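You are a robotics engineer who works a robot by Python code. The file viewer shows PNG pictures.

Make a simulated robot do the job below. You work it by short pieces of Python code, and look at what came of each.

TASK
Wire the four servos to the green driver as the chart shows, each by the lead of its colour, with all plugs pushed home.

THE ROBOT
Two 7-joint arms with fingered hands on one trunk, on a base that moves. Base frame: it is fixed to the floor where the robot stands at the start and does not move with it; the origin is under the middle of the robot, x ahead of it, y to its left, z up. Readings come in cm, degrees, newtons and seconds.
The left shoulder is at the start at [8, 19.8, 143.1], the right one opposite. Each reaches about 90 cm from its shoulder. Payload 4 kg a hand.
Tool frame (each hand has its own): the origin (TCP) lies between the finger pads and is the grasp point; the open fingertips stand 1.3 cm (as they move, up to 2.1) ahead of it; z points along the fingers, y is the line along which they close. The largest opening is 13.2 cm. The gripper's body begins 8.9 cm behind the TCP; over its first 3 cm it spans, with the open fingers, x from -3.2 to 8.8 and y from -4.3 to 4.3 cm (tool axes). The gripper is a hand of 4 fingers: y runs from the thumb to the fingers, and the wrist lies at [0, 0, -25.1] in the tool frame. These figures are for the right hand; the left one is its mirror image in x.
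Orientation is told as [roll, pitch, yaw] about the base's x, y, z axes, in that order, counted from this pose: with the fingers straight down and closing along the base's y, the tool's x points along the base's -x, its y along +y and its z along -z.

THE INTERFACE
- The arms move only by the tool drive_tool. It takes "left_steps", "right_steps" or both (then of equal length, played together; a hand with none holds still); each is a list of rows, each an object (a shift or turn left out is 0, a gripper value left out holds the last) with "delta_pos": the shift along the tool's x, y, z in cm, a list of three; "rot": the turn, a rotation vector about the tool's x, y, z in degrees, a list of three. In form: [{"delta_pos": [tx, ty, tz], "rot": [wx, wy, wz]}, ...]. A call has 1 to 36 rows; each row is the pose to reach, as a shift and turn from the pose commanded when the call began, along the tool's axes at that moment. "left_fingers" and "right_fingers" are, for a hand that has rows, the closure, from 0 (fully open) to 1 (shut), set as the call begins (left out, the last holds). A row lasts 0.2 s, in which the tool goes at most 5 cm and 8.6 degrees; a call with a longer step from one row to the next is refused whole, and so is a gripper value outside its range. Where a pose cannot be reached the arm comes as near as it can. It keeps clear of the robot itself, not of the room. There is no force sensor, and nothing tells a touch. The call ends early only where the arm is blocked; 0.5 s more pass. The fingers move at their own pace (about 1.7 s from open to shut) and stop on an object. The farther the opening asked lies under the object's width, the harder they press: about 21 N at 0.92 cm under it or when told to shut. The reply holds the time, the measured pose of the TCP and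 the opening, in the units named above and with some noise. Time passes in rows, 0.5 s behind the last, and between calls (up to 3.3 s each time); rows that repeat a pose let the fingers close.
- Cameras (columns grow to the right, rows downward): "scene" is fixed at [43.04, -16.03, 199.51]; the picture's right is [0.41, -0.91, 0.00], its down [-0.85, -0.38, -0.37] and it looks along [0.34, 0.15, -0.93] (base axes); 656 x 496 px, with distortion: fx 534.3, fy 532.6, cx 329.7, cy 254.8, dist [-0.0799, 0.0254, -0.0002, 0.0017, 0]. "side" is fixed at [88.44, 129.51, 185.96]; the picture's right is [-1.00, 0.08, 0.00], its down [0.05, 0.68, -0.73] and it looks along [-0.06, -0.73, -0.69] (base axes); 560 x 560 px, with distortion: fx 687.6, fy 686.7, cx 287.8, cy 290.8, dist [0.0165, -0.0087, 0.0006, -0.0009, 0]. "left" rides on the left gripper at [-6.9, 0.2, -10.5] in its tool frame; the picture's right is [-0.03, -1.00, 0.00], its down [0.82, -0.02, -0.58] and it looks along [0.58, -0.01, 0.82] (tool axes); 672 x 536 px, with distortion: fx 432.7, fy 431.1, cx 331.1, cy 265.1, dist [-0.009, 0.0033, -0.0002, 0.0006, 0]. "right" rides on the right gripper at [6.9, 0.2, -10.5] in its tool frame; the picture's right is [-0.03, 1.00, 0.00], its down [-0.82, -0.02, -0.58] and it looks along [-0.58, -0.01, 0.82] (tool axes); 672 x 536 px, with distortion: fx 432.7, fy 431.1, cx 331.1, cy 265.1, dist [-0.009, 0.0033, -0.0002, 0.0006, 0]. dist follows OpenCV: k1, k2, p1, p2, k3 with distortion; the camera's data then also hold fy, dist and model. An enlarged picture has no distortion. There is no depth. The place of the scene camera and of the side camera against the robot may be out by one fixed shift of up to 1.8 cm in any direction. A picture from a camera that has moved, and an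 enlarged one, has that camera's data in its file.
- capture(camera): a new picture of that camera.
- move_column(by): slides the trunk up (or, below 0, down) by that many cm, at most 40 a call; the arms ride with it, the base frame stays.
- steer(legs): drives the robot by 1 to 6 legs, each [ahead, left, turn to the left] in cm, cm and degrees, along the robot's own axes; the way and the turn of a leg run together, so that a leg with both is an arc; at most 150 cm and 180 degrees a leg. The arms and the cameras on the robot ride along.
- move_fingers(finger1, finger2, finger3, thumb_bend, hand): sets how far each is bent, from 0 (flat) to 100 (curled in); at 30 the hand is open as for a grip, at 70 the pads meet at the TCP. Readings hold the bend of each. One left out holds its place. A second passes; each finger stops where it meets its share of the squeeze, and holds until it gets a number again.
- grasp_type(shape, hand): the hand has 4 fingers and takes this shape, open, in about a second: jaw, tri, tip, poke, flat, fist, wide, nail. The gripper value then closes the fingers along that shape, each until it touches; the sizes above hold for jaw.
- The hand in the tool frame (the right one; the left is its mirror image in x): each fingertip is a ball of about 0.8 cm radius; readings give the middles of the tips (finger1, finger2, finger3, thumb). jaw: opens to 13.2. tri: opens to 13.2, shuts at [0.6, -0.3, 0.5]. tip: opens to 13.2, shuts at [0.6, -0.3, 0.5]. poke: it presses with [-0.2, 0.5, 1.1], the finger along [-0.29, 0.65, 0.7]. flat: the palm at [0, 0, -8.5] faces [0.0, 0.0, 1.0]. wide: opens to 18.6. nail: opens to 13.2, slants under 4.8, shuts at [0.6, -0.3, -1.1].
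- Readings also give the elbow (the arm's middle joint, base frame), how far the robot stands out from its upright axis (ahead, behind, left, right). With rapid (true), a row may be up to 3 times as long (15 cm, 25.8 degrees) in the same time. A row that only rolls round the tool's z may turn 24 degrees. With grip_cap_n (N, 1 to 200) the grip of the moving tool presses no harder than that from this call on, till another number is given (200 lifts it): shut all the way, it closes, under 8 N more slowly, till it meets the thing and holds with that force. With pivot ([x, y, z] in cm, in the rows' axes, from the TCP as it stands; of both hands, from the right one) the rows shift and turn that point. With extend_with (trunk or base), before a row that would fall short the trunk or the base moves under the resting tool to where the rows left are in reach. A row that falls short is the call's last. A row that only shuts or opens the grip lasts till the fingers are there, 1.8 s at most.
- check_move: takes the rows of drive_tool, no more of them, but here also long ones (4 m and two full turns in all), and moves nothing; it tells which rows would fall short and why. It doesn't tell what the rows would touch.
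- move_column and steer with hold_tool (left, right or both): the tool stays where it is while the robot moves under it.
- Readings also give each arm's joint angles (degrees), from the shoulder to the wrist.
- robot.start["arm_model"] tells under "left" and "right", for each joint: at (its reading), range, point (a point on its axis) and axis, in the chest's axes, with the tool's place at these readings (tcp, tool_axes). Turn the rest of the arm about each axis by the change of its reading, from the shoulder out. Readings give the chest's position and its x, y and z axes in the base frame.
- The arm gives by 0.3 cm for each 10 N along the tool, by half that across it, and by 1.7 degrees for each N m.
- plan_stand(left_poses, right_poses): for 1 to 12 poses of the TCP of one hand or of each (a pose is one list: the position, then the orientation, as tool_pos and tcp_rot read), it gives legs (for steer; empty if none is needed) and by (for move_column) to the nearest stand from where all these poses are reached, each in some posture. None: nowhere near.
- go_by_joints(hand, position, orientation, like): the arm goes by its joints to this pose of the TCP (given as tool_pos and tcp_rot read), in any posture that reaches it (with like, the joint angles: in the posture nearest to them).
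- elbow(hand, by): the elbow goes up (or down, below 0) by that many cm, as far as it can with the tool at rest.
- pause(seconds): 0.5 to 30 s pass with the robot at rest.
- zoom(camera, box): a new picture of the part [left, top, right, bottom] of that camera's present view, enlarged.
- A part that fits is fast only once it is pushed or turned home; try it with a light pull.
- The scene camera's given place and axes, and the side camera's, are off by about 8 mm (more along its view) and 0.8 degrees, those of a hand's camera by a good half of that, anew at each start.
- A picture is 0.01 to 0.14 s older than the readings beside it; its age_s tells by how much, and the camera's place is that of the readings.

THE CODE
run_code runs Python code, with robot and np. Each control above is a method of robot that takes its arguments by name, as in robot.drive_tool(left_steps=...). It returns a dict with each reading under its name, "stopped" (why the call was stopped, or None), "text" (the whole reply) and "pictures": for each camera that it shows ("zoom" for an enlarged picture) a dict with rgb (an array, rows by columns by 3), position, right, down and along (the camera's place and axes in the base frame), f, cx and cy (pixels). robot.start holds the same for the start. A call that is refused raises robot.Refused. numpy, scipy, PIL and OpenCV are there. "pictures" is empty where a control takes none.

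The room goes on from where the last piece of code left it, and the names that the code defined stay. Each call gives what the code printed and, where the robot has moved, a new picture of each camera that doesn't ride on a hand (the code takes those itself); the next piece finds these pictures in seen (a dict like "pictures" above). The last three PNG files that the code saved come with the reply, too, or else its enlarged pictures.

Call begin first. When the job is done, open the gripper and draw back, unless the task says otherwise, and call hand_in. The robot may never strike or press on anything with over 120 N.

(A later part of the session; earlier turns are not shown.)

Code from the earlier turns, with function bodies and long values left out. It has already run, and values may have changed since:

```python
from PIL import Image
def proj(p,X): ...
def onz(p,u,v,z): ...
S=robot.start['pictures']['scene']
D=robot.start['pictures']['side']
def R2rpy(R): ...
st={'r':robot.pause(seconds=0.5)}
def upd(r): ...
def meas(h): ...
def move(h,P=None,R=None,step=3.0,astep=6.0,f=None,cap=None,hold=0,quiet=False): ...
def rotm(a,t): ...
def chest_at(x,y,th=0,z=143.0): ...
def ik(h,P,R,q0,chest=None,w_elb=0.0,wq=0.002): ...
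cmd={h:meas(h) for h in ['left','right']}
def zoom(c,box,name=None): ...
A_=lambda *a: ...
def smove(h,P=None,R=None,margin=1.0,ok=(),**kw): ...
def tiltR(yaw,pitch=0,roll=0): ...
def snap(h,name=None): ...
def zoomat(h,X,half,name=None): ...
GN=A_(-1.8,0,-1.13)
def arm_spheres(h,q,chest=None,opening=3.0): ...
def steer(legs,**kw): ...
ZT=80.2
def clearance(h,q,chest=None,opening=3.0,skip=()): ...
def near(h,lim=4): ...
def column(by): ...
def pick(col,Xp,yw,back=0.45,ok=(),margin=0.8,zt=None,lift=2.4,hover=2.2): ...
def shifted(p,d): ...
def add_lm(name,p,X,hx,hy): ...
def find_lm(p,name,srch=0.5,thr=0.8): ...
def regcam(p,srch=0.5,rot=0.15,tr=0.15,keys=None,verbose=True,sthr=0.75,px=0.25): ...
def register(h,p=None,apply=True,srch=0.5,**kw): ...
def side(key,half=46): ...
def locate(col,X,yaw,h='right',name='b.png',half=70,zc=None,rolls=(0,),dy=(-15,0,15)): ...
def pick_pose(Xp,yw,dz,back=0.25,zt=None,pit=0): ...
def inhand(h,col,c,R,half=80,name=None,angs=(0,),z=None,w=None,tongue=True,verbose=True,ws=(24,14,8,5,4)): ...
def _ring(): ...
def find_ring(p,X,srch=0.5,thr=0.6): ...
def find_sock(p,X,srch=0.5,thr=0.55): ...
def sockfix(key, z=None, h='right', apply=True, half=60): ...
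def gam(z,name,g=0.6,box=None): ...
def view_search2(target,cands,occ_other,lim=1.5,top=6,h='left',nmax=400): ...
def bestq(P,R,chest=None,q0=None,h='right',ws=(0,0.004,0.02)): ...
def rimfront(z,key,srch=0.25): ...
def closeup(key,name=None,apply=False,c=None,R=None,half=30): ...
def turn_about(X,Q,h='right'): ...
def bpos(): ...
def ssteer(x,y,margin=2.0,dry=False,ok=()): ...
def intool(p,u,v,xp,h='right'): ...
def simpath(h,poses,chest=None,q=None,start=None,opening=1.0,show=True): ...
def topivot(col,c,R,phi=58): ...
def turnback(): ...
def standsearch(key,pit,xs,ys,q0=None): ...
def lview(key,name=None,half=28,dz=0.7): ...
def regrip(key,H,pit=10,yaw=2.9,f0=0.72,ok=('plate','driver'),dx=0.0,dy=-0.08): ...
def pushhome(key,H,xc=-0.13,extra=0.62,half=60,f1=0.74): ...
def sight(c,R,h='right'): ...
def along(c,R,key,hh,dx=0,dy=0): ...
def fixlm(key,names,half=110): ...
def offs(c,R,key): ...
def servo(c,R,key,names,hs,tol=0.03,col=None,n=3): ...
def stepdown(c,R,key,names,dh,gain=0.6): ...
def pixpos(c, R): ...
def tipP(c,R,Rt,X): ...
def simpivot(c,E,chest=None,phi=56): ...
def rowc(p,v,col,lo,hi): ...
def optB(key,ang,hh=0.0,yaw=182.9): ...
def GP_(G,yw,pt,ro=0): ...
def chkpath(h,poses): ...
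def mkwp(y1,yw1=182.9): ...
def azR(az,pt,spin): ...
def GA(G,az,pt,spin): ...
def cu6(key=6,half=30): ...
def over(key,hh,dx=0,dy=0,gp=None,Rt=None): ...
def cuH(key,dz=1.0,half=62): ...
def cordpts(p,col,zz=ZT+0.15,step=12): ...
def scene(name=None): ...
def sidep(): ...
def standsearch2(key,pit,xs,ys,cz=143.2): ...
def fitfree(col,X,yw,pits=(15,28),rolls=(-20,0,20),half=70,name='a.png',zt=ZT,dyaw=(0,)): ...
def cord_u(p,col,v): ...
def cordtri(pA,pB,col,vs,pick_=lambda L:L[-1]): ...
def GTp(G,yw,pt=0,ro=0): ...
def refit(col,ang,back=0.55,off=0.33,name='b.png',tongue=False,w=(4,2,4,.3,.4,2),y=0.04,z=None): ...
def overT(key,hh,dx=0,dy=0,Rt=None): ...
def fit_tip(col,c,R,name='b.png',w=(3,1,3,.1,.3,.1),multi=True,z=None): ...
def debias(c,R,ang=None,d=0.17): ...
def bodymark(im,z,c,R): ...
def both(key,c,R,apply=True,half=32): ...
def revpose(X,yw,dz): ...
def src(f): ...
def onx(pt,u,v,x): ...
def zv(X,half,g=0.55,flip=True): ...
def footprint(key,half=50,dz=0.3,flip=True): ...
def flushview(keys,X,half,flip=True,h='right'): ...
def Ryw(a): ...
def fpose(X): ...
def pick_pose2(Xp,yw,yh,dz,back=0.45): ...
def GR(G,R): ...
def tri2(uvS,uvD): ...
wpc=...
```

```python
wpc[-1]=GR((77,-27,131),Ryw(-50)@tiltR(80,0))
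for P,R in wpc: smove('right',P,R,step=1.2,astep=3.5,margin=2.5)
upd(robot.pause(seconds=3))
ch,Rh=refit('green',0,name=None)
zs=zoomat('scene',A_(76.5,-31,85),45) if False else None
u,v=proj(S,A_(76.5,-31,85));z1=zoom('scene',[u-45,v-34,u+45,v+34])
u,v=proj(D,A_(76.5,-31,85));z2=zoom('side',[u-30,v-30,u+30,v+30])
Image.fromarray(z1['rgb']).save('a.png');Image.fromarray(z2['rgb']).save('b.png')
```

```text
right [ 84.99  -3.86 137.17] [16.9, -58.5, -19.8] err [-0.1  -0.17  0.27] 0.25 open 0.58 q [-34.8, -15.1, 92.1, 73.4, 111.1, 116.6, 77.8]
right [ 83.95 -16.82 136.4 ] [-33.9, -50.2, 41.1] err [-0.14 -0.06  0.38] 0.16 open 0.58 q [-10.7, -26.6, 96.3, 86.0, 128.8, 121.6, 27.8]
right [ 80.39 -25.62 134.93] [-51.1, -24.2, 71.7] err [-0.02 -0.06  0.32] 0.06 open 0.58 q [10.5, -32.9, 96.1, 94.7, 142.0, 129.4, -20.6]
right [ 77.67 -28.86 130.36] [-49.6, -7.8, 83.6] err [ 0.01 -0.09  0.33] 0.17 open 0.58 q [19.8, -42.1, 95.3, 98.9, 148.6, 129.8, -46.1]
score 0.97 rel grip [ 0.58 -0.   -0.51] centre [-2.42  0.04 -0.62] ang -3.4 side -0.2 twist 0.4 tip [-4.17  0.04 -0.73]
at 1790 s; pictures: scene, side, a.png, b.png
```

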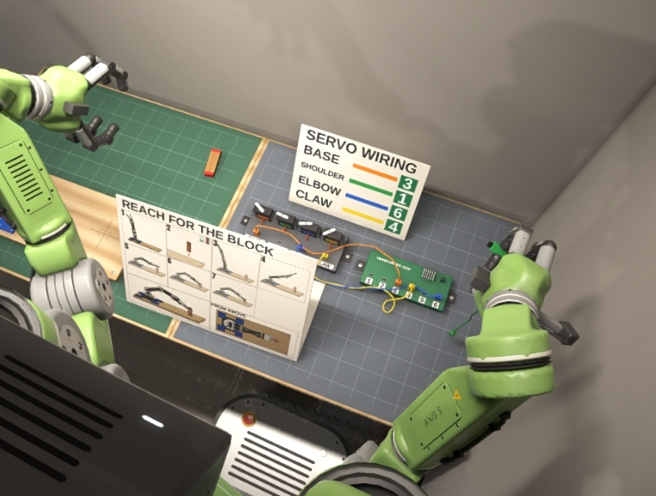

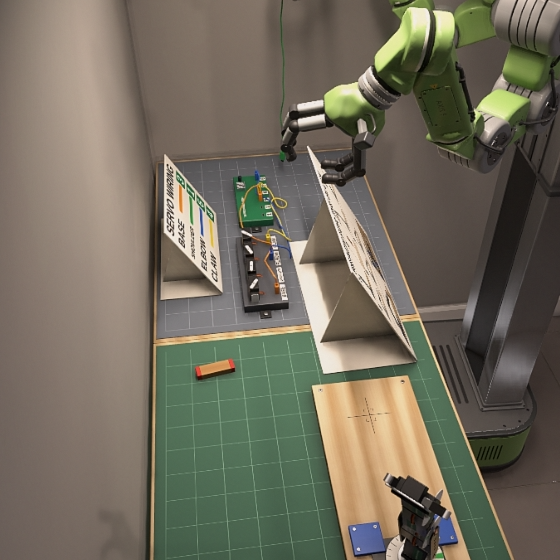

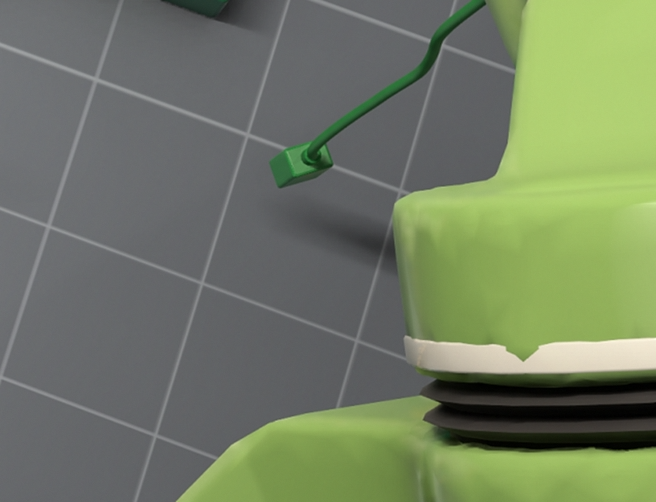

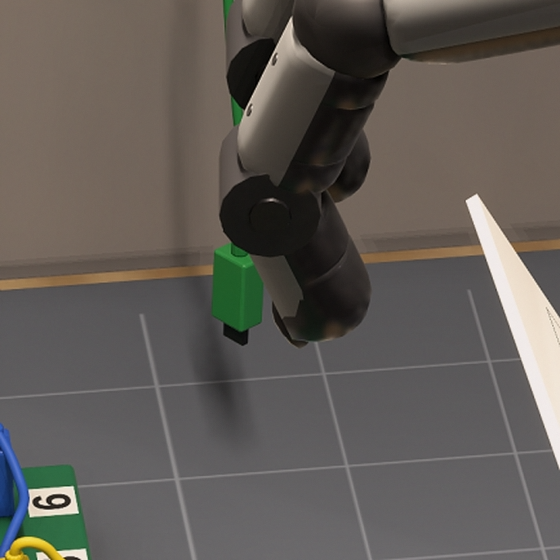

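```python
print(tri2((452,333),(283,158)))
Rr=Ryw(-50)@tiltR(85,0)
wl_=[GR((71.5,-27.5,131),Rr),GR((71.5,-27.5,127.4),Rr),GR((74,-22.5,125),Rr),GR((75,-19,120),Ryw(-45)@tiltR(88,0))]
simpath('right',wl_,show=True);r_=chkpath('right',wl_)
if 'every row' in r_['text']:
    smove('right',*wl_[0],step=0.8,margin=2.5);upd(robot.pause(seconds=2))
    for P,R in wl_[1:]: smove('right',P,R,step=0.7,astep=2,margin=2.5)
    u,v=proj(S,A_(72,-29,81));z1=zoom('scene',[u-60,v-45,u+60,v+45]);Image.fromarray(z1['rgb']).save('a.png')
    u,v=proj(D,A_(72,-29,81));z2=zoom('side',[u-40,v-40,u+40,v+40]);Image.fromarray(z2['rgb']).save('b.png')
```

```text
[ 78.06 -29.15  85.45]
plan right ikerr 0.00 [ 27. -52.  94. 112. 150. 135. -57.] {}
plan right ikerr 0.00 [ 27. -51.  84. 118. 155. 128. -54.] {}
plan right ikerr 0.00 [  9. -49.  77. 119. 146. 120. -41.] {}
plan right ikerr 0.00 [ -2. -48.  73. 115. 139. 117. -36.] {}
every row is in reach
right fingertips at the last pose, as now bent (base frame): [[74.1, -22.6, 119.3], [74.1, -19.0, 119.4], [75.8, -19.1, 121.1], [75.7, -22.7, 120.9]]
STOPPED stopped in row 2 (right hand): the arm was blocked; the commanded pose is now the measured one
OFF [5.46 0.46 0.2 ] 5.140869779349784 time: 1790.8
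left_tool_pos: [78.5, 38.2, 127.1]
left_tcp_rot: [-38.0, 4.4, 85.7]
left_opening: 5.22
left_shape: nail
left_bend: [57.0, 57.0, 57.0, 40.0]
left_fingertips: [[-1.85, 3.35, -0.77], [1.8, 3.38, -0.8], [1.76, -3.37, -0.76], [-1.77, -3.39, -0.67]]
left_joint angles: [41.8, -9.4, 84.8, 70.9, 144.8, 157.1, -90.0]
left_elbow: [48.1, 27.28, 123.25]
right_tool_pos: [77.72, -28.83, 130.35]
righ
right [ 77.72 -28.83 130.35] [-49.6, -7.8, 83.5] err [5.46 0.46 0.2 ] 5.14 open 0.58 q [19.7, -41.9, 95.2, 98.9, 148.4, 129.8, -46.0]
STOPPED stopped in row 2 (right hand): the arm was blocked; the commanded pose is now the measured one
OFF [5.31 0.37 3.58] 5.0644429410696095 time: 1793.8
left_tool_pos: [78.51, 38.2, 127.11]
left_tcp_rot: [-38.0, 4.4, 85.7]
left_opening: 5.22
left_shape: nail
left_bend: [57.0, 57.0, 57.0, 40.0]
left_fingertips: [[-1.85, 3.35, -0.77], [1.8, 3.38, -0.8], [1.76, -3.37, -0.76], [-1.77, -3.39, -0.67]]
left_joint angles: [41.7, -9.4, 84.7, 70.9, 144.8, 157.1, -89.9]
left_elbow: [48.26, 27.63, 123.39]
right_tool_pos: [77.57, -28.92, 130.13]
r
right [ 77.57 -28.92 130.13] [-49.5, -7.7, 83.5] err [5.31 0.37 3.58] 5.06 open 0.58 q [19.8, -42.3, 95.0, 99.4, 148.4, 129.9, -46.1]
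STOPPED stopped in row 2 (right hand): the arm was blocked; the commanded pose is now the measured one
OFF [ 2.64 -4.56  5.9 ] 5.0644429410696095 time: 1795.3
left_tool_pos: [78.49, 38.2, 127.11]
left_tcp_rot: [-38.0, 4.4, 85.7]
left_opening: 5.22
left_shape: nail
left_bend: [57.0, 57.0, 57.0, 40.0]
left_fingertips: [[-1.85, 3.35, -0.77], [1.8, 3.38, -0.8], [1.76, -3.37, -0.76], [-1.77, -3.39, -0.67]]
left_joint angles: [41.8, -9.4, 84.8, 70.9, 144.8, 157.1, -90.0]
left_elbow: [48.36, 27.42, 123.47]
right_tool_pos: [77.4, -28.85, 130.05]
ri
right [ 77.4  -28.85 130.05] [-49.5, -7.7, 83.5] err [ 2.64 -4.56  5.9 ] 5.06 open 0.58 q [19.8, -42.5, 94.9, 99.9, 148.3, 130.0, -46.1]
STOPPED stopped in row 2 (right hand): the arm was blocked; the commanded pose is now the measured one
OFF [ 1.63 -8.02 10.86] 9.453850572949886 time: 1796.2
left_tool_pos: [78.49, 38.2, 127.11]
left_tcp_rot: [-38.0, 4.4, 85.7]
left_opening: 5.22
left_shape: nail
left_bend: [57.0, 57.0, 57.0, 40.0]
left_fingertips: [[-1.85, 3.35, -0.77], [1.8, 3.38, -0.8], [1.76, -3.37, -0.76], [-1.77, -3.39, -0.67]]
left_joint angles: [41.8, -9.4, 84.8, 70.9, 144.8, 157.1, -90.0]
left_elbow: [48.36, 27.42, 123.47]
right_tool_pos: [77.38, -28.82, 130.02]
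r
right [ 77.38 -28.82 130.02] [-49.5, -7.7, 83.5] err [ 1.63 -8.02 10.86] 9.45 open 0.58 q [19.7, -42.5, 94.7, 100.0, 148.3, 129.9, -46.1]
at 1796 s; pictures: scene, side, a.png, b.png
```

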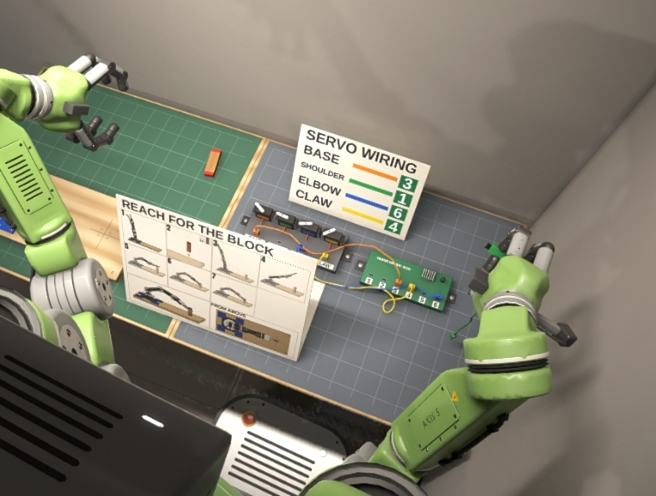

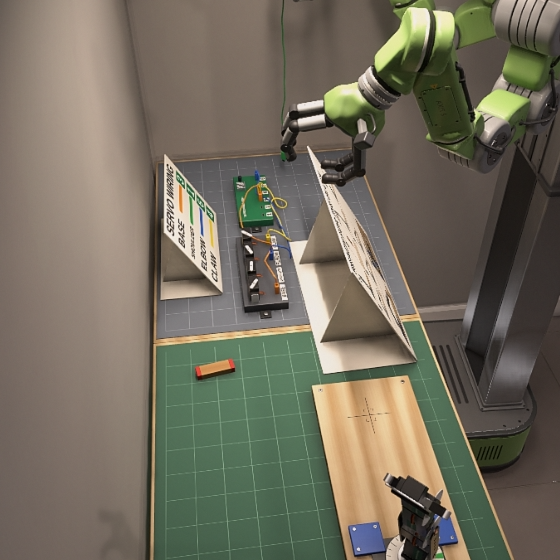

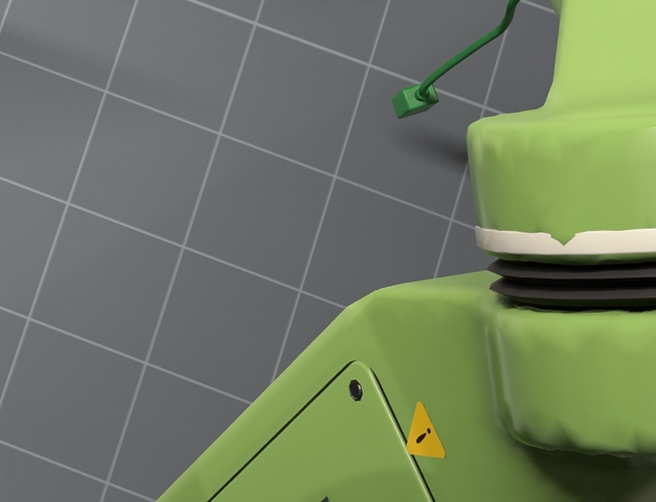

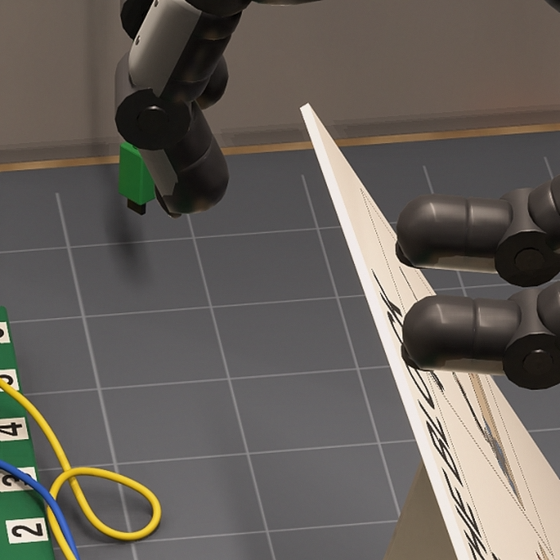

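```python
print(st['r']['text'])
print(near('right',12))
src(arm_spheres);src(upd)
_move0=move
def move(h,*a,**k):
    r=_move0(h,*a,**k)
    if r.get('stopped'): raise RuntimeError('stopped: '+str(r['stopped']))
    return r
```

```text
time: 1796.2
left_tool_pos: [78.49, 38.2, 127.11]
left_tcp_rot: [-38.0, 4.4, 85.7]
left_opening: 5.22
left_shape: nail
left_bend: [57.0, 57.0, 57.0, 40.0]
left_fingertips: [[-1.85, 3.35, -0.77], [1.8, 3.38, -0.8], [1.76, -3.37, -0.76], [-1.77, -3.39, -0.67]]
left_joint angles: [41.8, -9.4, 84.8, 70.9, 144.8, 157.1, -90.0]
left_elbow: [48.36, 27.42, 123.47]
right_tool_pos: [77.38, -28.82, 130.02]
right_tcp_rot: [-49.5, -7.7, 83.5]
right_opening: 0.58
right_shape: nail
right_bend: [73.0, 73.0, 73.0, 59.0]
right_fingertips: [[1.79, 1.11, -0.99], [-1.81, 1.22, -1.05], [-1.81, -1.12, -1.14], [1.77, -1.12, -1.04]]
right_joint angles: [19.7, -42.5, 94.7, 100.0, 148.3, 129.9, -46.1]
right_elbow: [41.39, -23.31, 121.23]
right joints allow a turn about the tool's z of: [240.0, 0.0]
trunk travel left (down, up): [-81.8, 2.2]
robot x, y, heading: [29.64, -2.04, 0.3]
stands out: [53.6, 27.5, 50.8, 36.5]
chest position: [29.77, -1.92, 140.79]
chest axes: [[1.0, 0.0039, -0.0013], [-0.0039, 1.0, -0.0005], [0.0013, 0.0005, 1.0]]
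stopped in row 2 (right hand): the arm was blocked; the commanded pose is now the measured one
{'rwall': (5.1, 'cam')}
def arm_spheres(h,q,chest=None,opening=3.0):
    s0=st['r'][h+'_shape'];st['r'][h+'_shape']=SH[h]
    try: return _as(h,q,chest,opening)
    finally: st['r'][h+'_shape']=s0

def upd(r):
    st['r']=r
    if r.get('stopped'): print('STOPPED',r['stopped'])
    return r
at 1796 s; pictures: none, as the robot has not moved
```

```python
cmd['right']=meas('right');cmd['left']=meas('left')
P,R=GR((80,-24.5,132),Ryw(-52)@tiltR(70,0))
r_=chkpath('right',[(P,R)])
move('right',P,R,step=0.6,astep=2,hold=1)
print(st['r']['trunk travel left (down, up)'],st['r']['right_elbow'],st['r']["right joints allow a turn about the tool's z of"])
```

```text
every row is in reach
right fingertips at the last pose, as now bent (base frame): [[78.7, -27.5, 130.2], [79.3, -24.0, 131.2], [80.7, -24.9, 132.9], [80.0, -28.2, 131.8]]
right [ 80.55 -26.21 130.93] [-50.2, -15.4, 77.4] err [ 0.04 -0.02  0.11] 0.25 open 0.58 q [11.5, -35.2, 91.9, 96.4, 144.0, 126.8, -30.3]
[-81.8, 2.2] [43.78, -22.74, 120.9] [220.0, -140.0]
at 1798 s; pictures: scene, side
```

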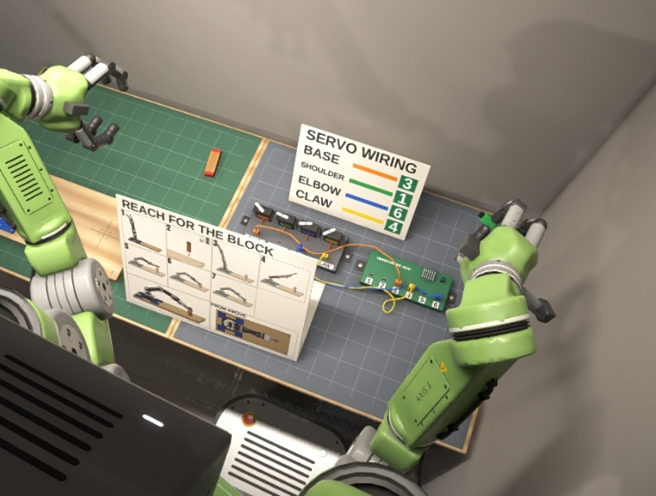

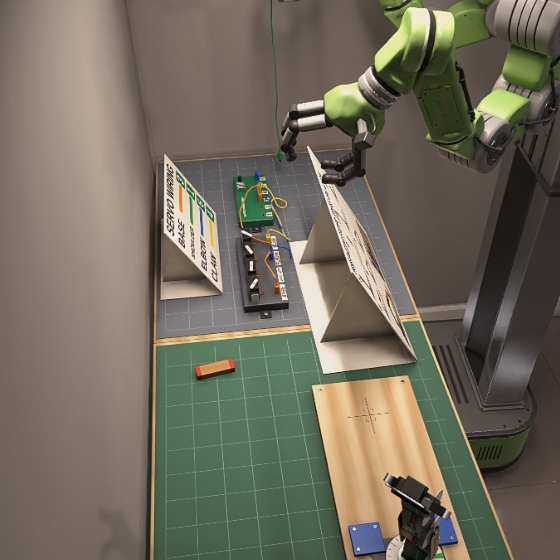

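```python
column(st['r']['trunk travel left (down, up)'][1])
ssteer(20.5,-2)
upd(robot.pause(seconds=2))
print(cmd['right'][0])
Rr=Ryw(-50)@tiltR(75,0)
wl_=[GR((71,-27.5,131),Rr),GR((71,-27.5,127.4),Rr),GR((73.5,-22.5,125),Rr),GR((74.5,-19,120),Ryw(-45)@tiltR(80,0))]
simpath('right',wl_,show=True);r_=chkpath('right',wl_)
```

```text
chest [29.75, -1.94, 143.01] [-84.0, 0.0] [array([ 0.  ,  0.04, -0.04]), array([-0.01,  0.09,  0.06])]
{}
base [20.38, -1.75, 0.1] L [69.53, 38.17, 129.21] R [71.28, -26.25, 133.06] [-50.2, -15.6, 77.3] chest [20.73, -1.81, 142.93]
[ 71.43 -26.28 132.98]
plan right ikerr 0.00 [ 18. -35.  88.  95. 151. 124. -37.] {}
plan right ikerr 0.00 [ 18. -37.  81. 100. 155. 117. -35.] {}
plan right ikerr 0.00 [  6. -35.  76.  99. 149. 110. -24.] {}
plan right ikerr 0.00 [ -2. -34.  74.  94. 145. 107. -23.] {}
every row is in reach
right fingertips at the last pose, as now bent (base frame): [[73.2, -22.3, 118.8], [73.6, -18.8, 119.3], [75.2, -19.2, 120.9], [74.8, -22.7, 120.3]]
at 1808 s; pictures: scene, side
```

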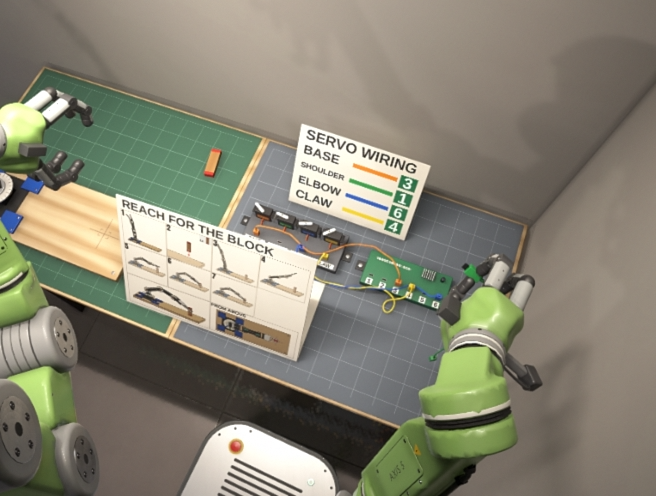

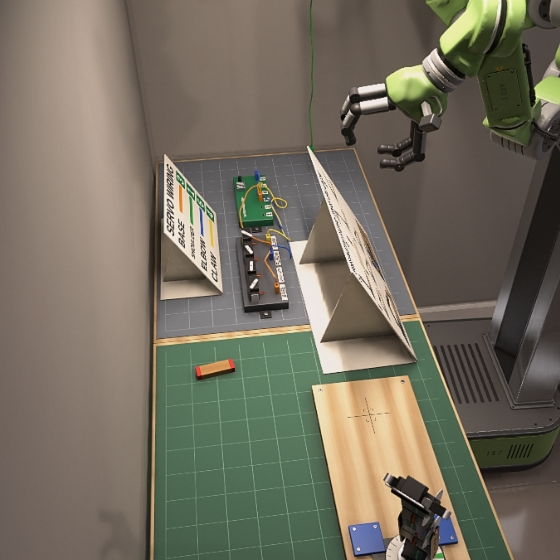

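```python
wl_=[GR((72,-27,131),Rr),GR((72,-27,127.2),Rr),GR((74.5,-22,124.8),Rr),GR((75.5,-18.5,120),Ryw(-45)@tiltR(80,0))]
smove('right',*wl_[0],step=0.8,margin=2.5);upd(robot.pause(seconds=1.5))
for P,R in wl_[1:]: smove('right',P,R,step=0.7,astep=2,margin=2.5)
u,v=proj(S,A_(72,-27,81));z1=zoom('scene',[u-60,v-45,u+60,v+45]);Image.fromarray(z1['rgb']).save('a.png')
```

```text
right [ 72.48 -28.59 130.06] [-49.2, -11.6, 79.9] err [-0.09  0.15  0.14] 0.44 open 0.58 q [16.1, -29.3, 86.2, 94.9, 146.7, 128.1, -38.1]
right [ 72.48 -28.74 126.13] [-49.0, -11.6, 80.4] err [-0.09 -0.    0.01] 0.24 open 0.58 q [16.3, -30.5, 78.2, 100.5, 150.4, 122.7, -36.0]
right [ 74.9  -23.76 123.87] [-49.0, -11.6, 80.4] err [-0.17 -0.02  0.15] 0.24 open 0.58 q [4.7, -28.3, 72.9, 99.9, 145.2, 116.0, -26.3]
right [ 76.04 -20.25 119.03] [-44.7, -7.5, 82.6] err [-0.04  0.02  0.05] 0.56 open 0.58 q [-2.4, -27.1, 69.7, 95.4, 141.0, 113.5, -25.2]
at 1819 s; pictures: scene, side, a.png
```

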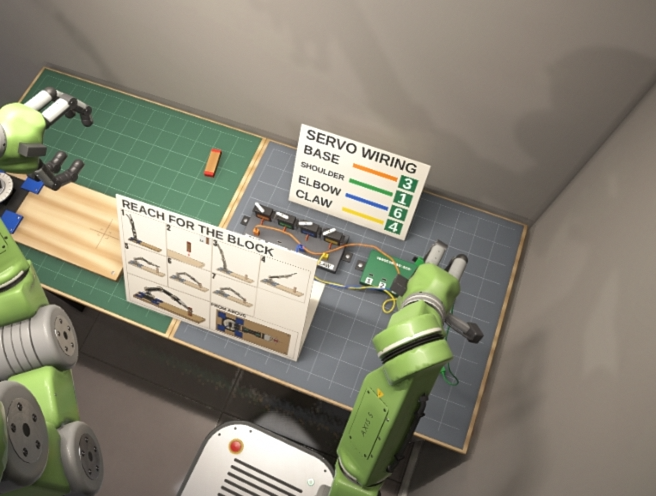

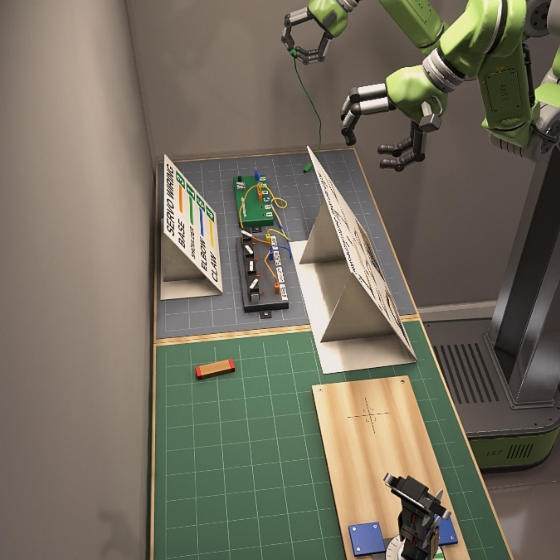

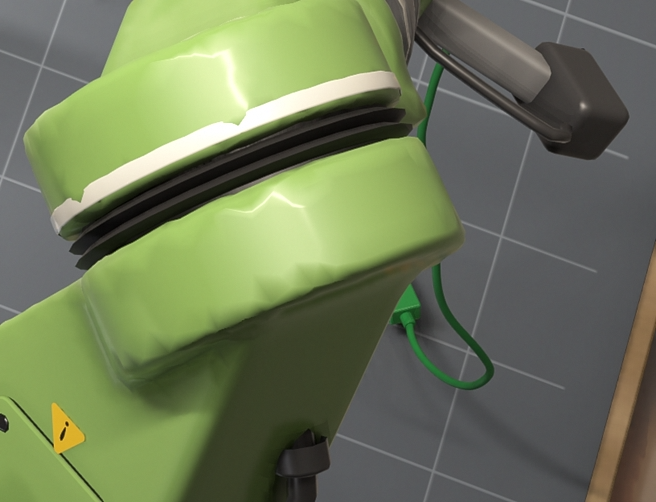

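```python
smove('right',*GR((72.5,-26,126),Rr),step=1.0,astep=2,margin=2.5)
smove('right',*GR((72.5,-27,132),Rr),step=0.8,astep=2,margin=2.5)
column(st['r']['trunk travel left (down, up)'][1])
ssteer(12.5,-2)
upd(robot.pause(seconds=2))
G_=cmd['right'][0]+cmd['right'][1]@GN;print(G_)
u,v=proj(S,G_+[0.5,-3,-46]);z1=zoom('scene',[u-45,v-34,u+45,v+34]);Image.fromarray(z1['rgb']).save('a.png')
u,v=proj(D,G_+[0.5,-3,-46]);z2=zoom('side',[u-30,v-30,u+30,v+30]);Image.fromarray(z2['rgb']).save('b.png')
```

```text
right [ 73.11 -27.82 125.08] [-48.6, -11.4, 80.2] err [ 0.04 -0.08  0.16] 0.42 open 0.58 q [13.9, -29.8, 75.3, 101.5, 149.2, 121.1, -34.1]
right [ 72.85 -28.83 130.94] [-49.1, -11.6, 80.3] err [-0.22 -0.09  0.02] 0.19 open 0.58 q [16.1, -25.1, 86.2, 93.0, 144.4, 132.2, -40.5]
chest [20.72, -1.95, 142.7] [-84.0, 0.0] [array([-0.18, -0.1 ,  0.15]), array([-0.27,  0.11,  0.09])]
{('right', 'rwall'): (5.8, 'cam')}
base [12.66, -2.09, -0.1] L [61.55, 37.86, 130.49] R [64.67, -29.14, 132.18] [-49.0, -11.6, 80.1] chest [12.73, -2.11, 142.75]
[ 64.26 -27.43 133.19]
at 1833 s; pictures: scene, side, a.png, b.png
```

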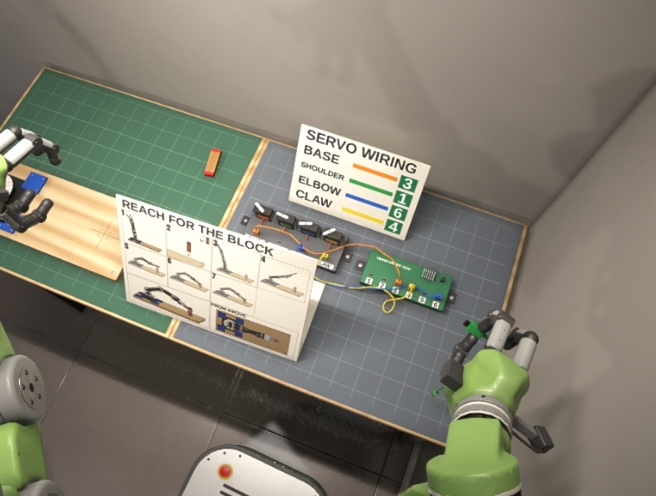

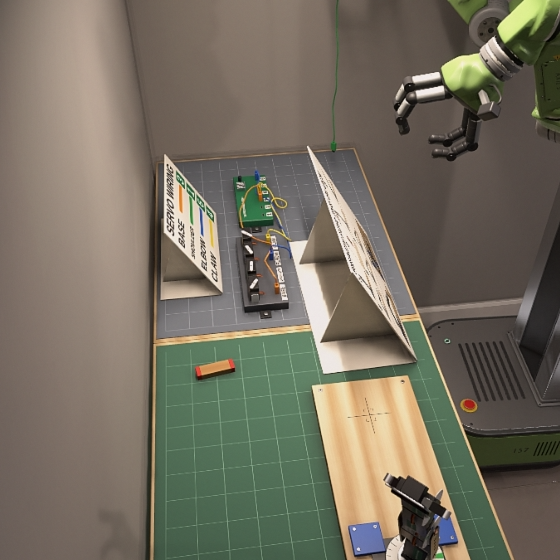

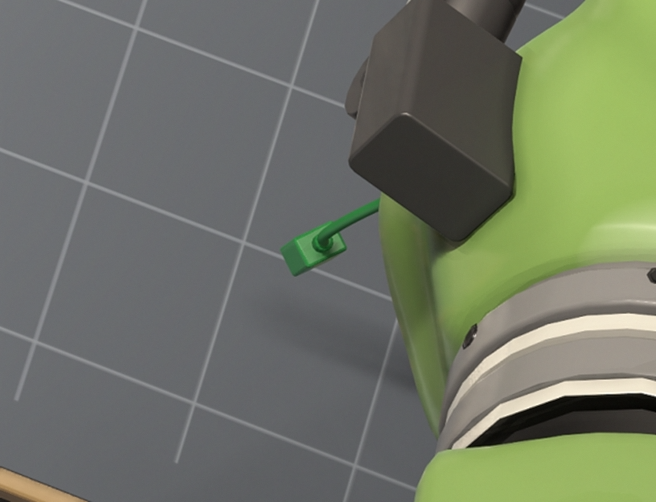

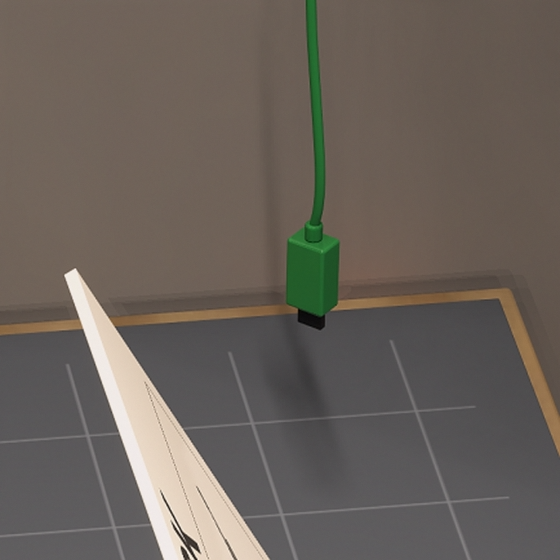

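```python
us,vs=proj(S,G_+[0.5,-3,-46]);ud,vd=proj(D,G_+[0.5,-3,-46])
Bc=tri2((us-45+310*90/656,vs-34+252*68/502),(ud-30+312*60/560,vd-30+272*60/560));print(Bc)
zt_=G_[2]-(Bc[2]-1.75-ZT);print('touch at',zt_)
dr=A_(np.cos(np.radians(55)),np.sin(np.radians(55)),0)
g0=A_(64.0,-28.5,0)
smove('right',*GR(g0+[0,0,zt_+1.6],Rr),step=0.7,margin=2.5);upd(robot.pause(seconds=2))
smove('right',*GR(g0+dr*11+[0,0,zt_-2.6],Rr),step=0.6,margin=2.5)
u,v=proj(S,A_(67,-26,81));z1=zoom('scene',[u-60,v-45,u+60,v+45]);Image.fromarray(z1['rgb']).save('a.png')
u,v=proj(D,A_(67,-26,81));z2=zoom('side',[u-40,v-40,u+40,v+40]);Image.fromarray(z2['rgb']).save('b.png')
```

```text
[ 64.16 -29.82  87.89]
touch at 127.2453173296176
right [ 64.68 -30.29 127.83] [-49.0, -11.6, 80.1] err [ 0.11 -0.05  0.07] 0.21 open 0.58 q [18.6, -27.9, 77.1, 99.9, 150.9, 124.7, -38.0]
right [ 70.9  -21.13 123.62] [-49.0, -11.5, 80.1] err [0.02 0.1  0.06] 0.14 open 0.58 q [-1.5, -19.7, 67.2, 94.1, 142.6, 111.5, -20.3]
at 1841 s; pictures: scene, side, a.png, b.png
```

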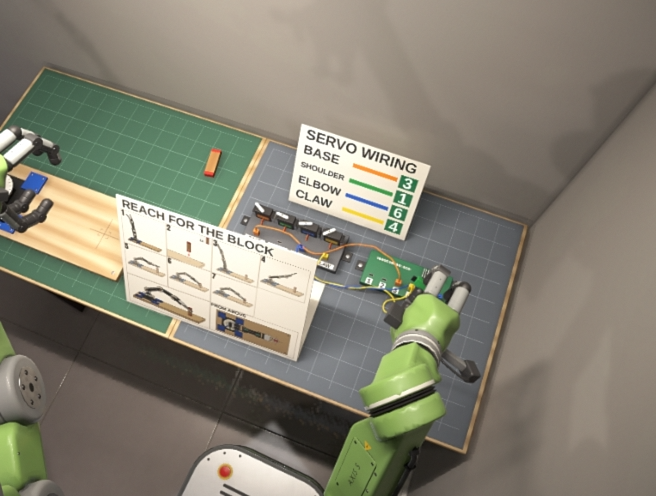

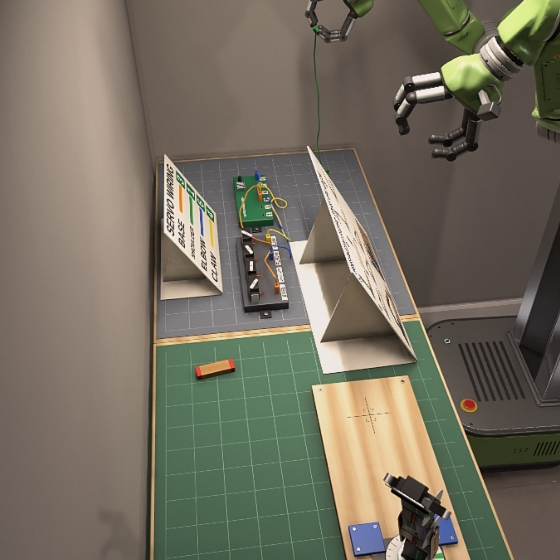

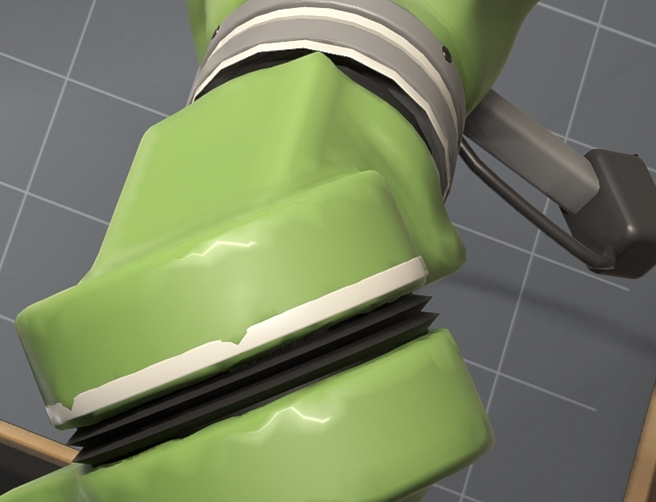

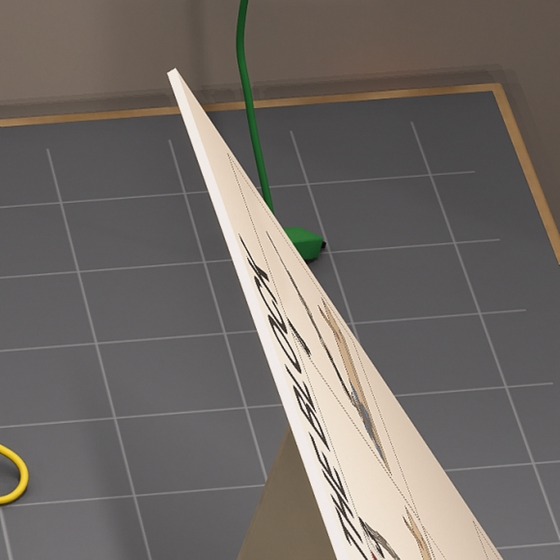

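```python
wl_=[GR((75.5,-12.5,116),Ryw(-38)@tiltR(85,0)),GR((80.5,-8.5,107),Ryw(-25)@tiltR(105,0)),GR((85,-7.5,100),Ryw(-22)@tiltR(125,0))]
simpath('right',wl_,show=True);r_=chkpath('right',wl_)
for P,R in wl_: smove('right',P,R,step=1.0,astep=3,margin=2.5)
ch,Rh=refit('green',0,name=None)
u,v=proj(S,A_(73,-19,81));z1=zoom('scene',[u-80,v-60,u+80,v+60]);Image.fromarray(z1['rgb']).save('a.png')
Image.fromarray(snap('right')['rgb']).save('b.png')
```

```text
plan right ikerr 0.00 [-11.  -5.  59.  73. 138. 109. -22.] {}
plan right ikerr 0.00 [-13.  17.  45.  48. 142. 103. -35.] {}
plan right ikerr 0.00 [-13.  39.  23.  30. 151.  84. -46.] {}
every row is in reach
right fingertips at the last pose, as now bent (base frame): [[86.2, -11.0, 100.6], [84.2, -8.1, 99.8], [86.0, -6.7, 100.6], [87.9, -9.7, 101.2]]
right [ 76.24 -14.18 115.03] [-38.1, -3.2, 86.4] err [0.17 0.11 0.02] 0.41 open 0.58 q [-11.0, -5.2, 59.7, 73.3, 138.2, 109.4, -21.8]
right [ 81.46 -10.06 106.41] [-24.4, 6.4, 103.6] err [0.06 0.18 0.24] 0.2 open 0.58 q [-13.3, 17.3, 45.2, 47.8, 142.2, 103.2, -35.0]
right [86.55 -8.86 99.5 ] [-18.4, 12.3, 123.1] err [0.17 0.11 0.16] 0.19 open 0.58 q [-13.0, 38.6, 24.4, 29.8, 150.7, 84.4, -45.9]
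score 0.97 rel grip [ 0.55  0.   -0.48] centre [-2.39  0.04 -0.65] ang -2.9 side -0.8 twist 0.8 tip [-4.13  0.02 -0.74]
at 1851 s; pictures: scene, side, a.png, b.png
```

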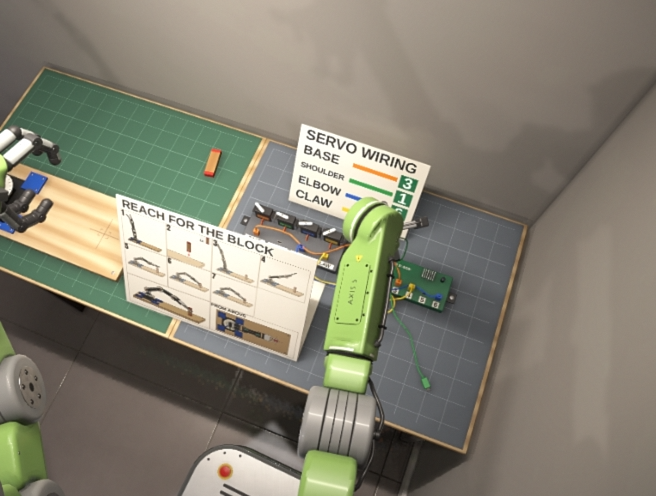

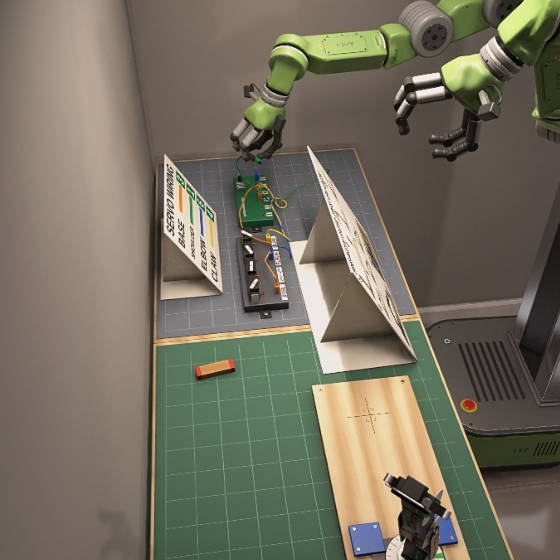

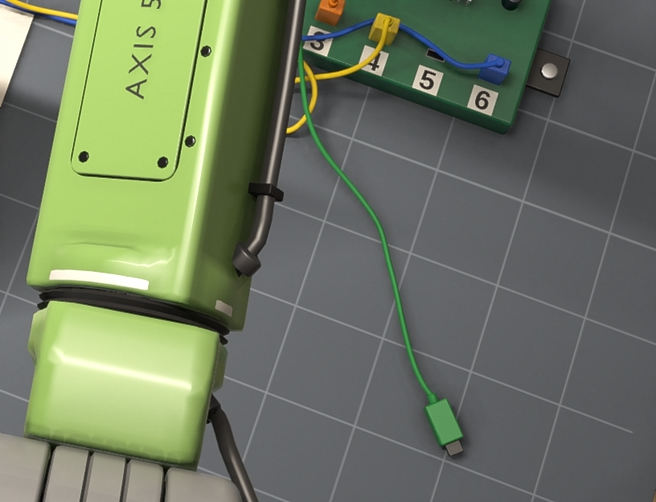

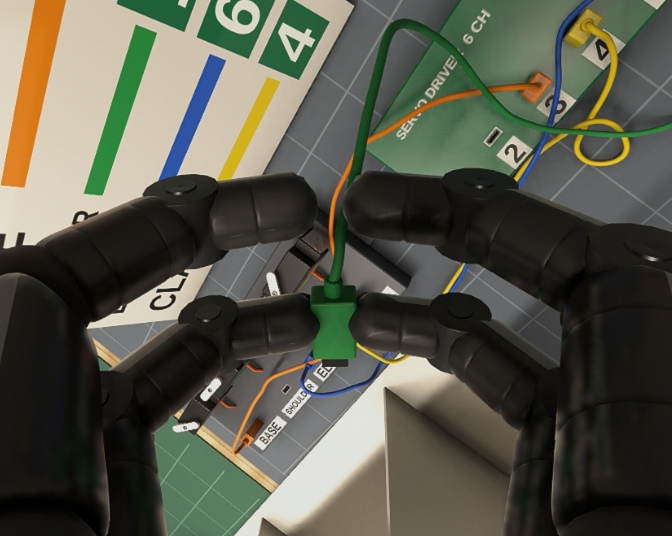

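```python
chs=chest_at(29.8,-2,0,143);q,e=ik('right',*cmd['right'],np.array(st['r']['right_joint angles']),chs);print(q.round(0),e,{k:(round(v[0],1),v[1]) for k,v in clearance('right',q,chs,1).items() if v[0]<8})
b=bpos();print(b)
steer([[float(29.5-b[0]),float(-2-b[1]),float(-b[2])]],hold_tool='right')
print(st['r']['right_joint angles'],st['r']['right_elbow'],st['r']['trunk travel left (down, up)'],near('right',8),near('left',8))
print(register('right',srch=0.9,tr=0.5,rot=0.3))
wp=[GR((85,-8,97),Ryw(-35)@tiltR(150,0)),GP_((84.5,-8.8,93.5),172,56),GP_((83.5,-9.2,91),181,72),GP_((82.8,-9.3,89),182.9,84)]
simpath('right',wp);r_=chkpath('right',wp)
```

```text
[-18.  -8.  48.  69. 139. 107. -52.] 0.0010750191770153238 {'card': (6.9, 'box')}
[12.66 -2.09 -0.1 ]
base [29.2, -1.92, 0.1] L [78.24, 37.99, 130.57] R [86.28, -9.09, 99.64] [-18.4, 12.3, 123.1] chest [29.4, -2.08, 143.26]
[-17.9, -10.0, 54.1, 63.7, 140.6, 104.7, -51.0] [48.23, -18.29, 116.92] [-84.1, -0.1] {'card': (7.0, 'box')} {}
reg [2, 'SHOULDER', 'L2'] shift [ 0.23  0.06 -0.09 -0.15  0.   -0.07] res 0.8
[ 0.23  0.06 -0.09 -0.15  0.   -0.07]
plan right ikerr 0.00 [-20. -17.  49.  70. 145.  81. -62.] {}
plan right ikerr 0.00 [-29. -21.  38.  72. 123.  55. -51.] {'card': (2.6, 'wrist', np.float64(1.0))}
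plan right ikerr 0.00 [-27. -19.  20.  76.  96.  29. -14.] {'card': (3.1, 'wrist', np.float64(0.25))}
plan right ikerr 0.00 [-27.  -9.   2.  72.  46.  35.  33.] {}
every row is in reach
right fingertips at the last pose, as now bent (base frame): [[83.1, -10.2, 92.7], [82.7, -10.3, 89.1], [82.5, -7.9, 89.1], [83.0, -8.0, 92.7]]
at 1857 s; pictures: scene, side
```

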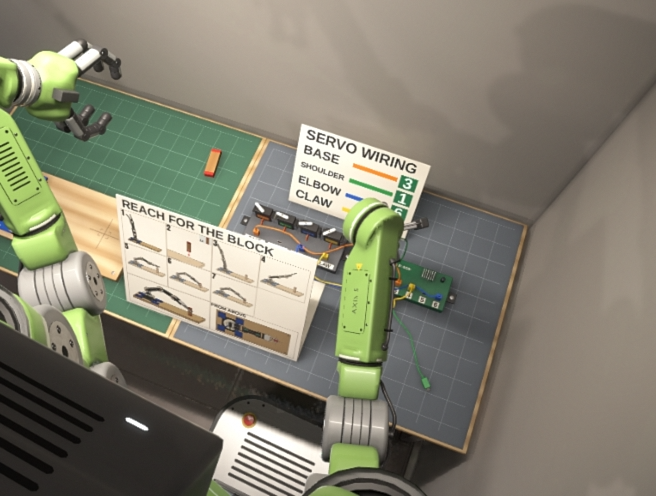

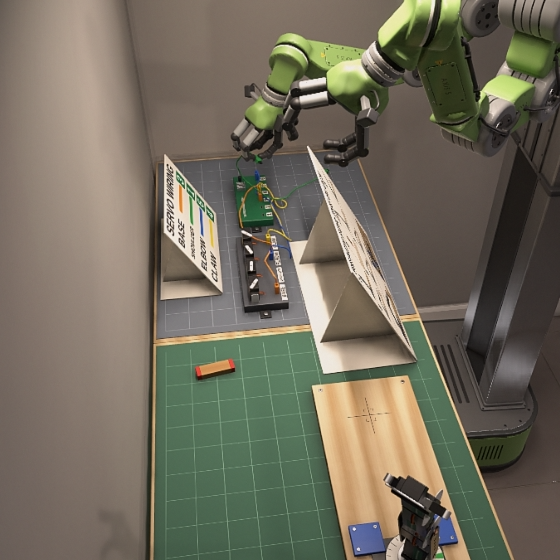

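```python
Rz_=rotm([0,0,1],np.radians(2.9))
wp=[GR((85,-8.5,97),Rz_@Ryw(-35)@tiltR(148,0)),GR((84.5,-9.3,94),Rz_@Ryw(-56)@tiltR(170,0)),GP_((83.5,-9.5,91.5),182.9,72),GP_((82.6,-9.3,89.2),182.9,84)]
simpath('right',wp)
for P,R in wp: smove('right',P,R,step=1.0,astep=3,margin=2.0,ok=('driver','table'))
print(register('right',srch=0.9))
Image.fromarray(snap('right')['rgb']).save('a.png')
ch,Rh=refit('green',-1)
```

```text
plan right ikerr 0.00 [-18. -18.  49.  71. 148.  81. -65.] {}
plan right ikerr 0.00 [-22. -25.  39.  77. 143.  44. -60.] {}
plan right ikerr 0.00 [-25. -19.  17.  80. 102.  26. -19.] {}
plan right ikerr 0.00 [-28.  -8.  -2.  75.  47.  35.  32.] {}
right [86.77 -9.02 96.98] [-20.7, 29.1, 145.2] err [-0.17  0.34  0.03] 0.36 open 0.58 q [-18.7, -18.7, 49.2, 71.9, 147.4, 81.0, -64.4]
right [86.08 -9.38 95.02] [-14.6, 54.8, 165.3] err [-0.36  0.13  0.18] 0.12 open 0.58 q [-22.1, -26.2, 38.5, 78.1, 142.4, 44.9, -59.9]
right [84.92 -9.32 93.04] [0.0, 72.2, -177.0] err [-0.21  0.1   0.18] 0.22 open 0.58 q [-25.4, -19.7, 17.0, 81.0, 101.4, 25.9, -18.7]
right [83.71 -9.15 90.99] [0.3, 83.9, -176.6] err [-0.2   0.08  0.12] 0.23 open 0.58 q [-28.0, -8.3, -2.9, 77.3, 48.1, 34.7, 30.8]
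reg [1, 2, 'L1', 'L2'] shift [ 0.06  0.12  0.14 -0.02 -0.    0.06] res 0.4
[ 0.06  0.12  0.14 -0.02 -0.    0.06]
score 0.93 rel grip [ 0.63  0.02 -0.61] centre [-2.48  0.06 -0.52] ang -3.2 side 0.1 twist 0.6 tip [-4.22  0.07 -0.62]
at 1865 s; pictures: scene, side, a.png, b.png
```

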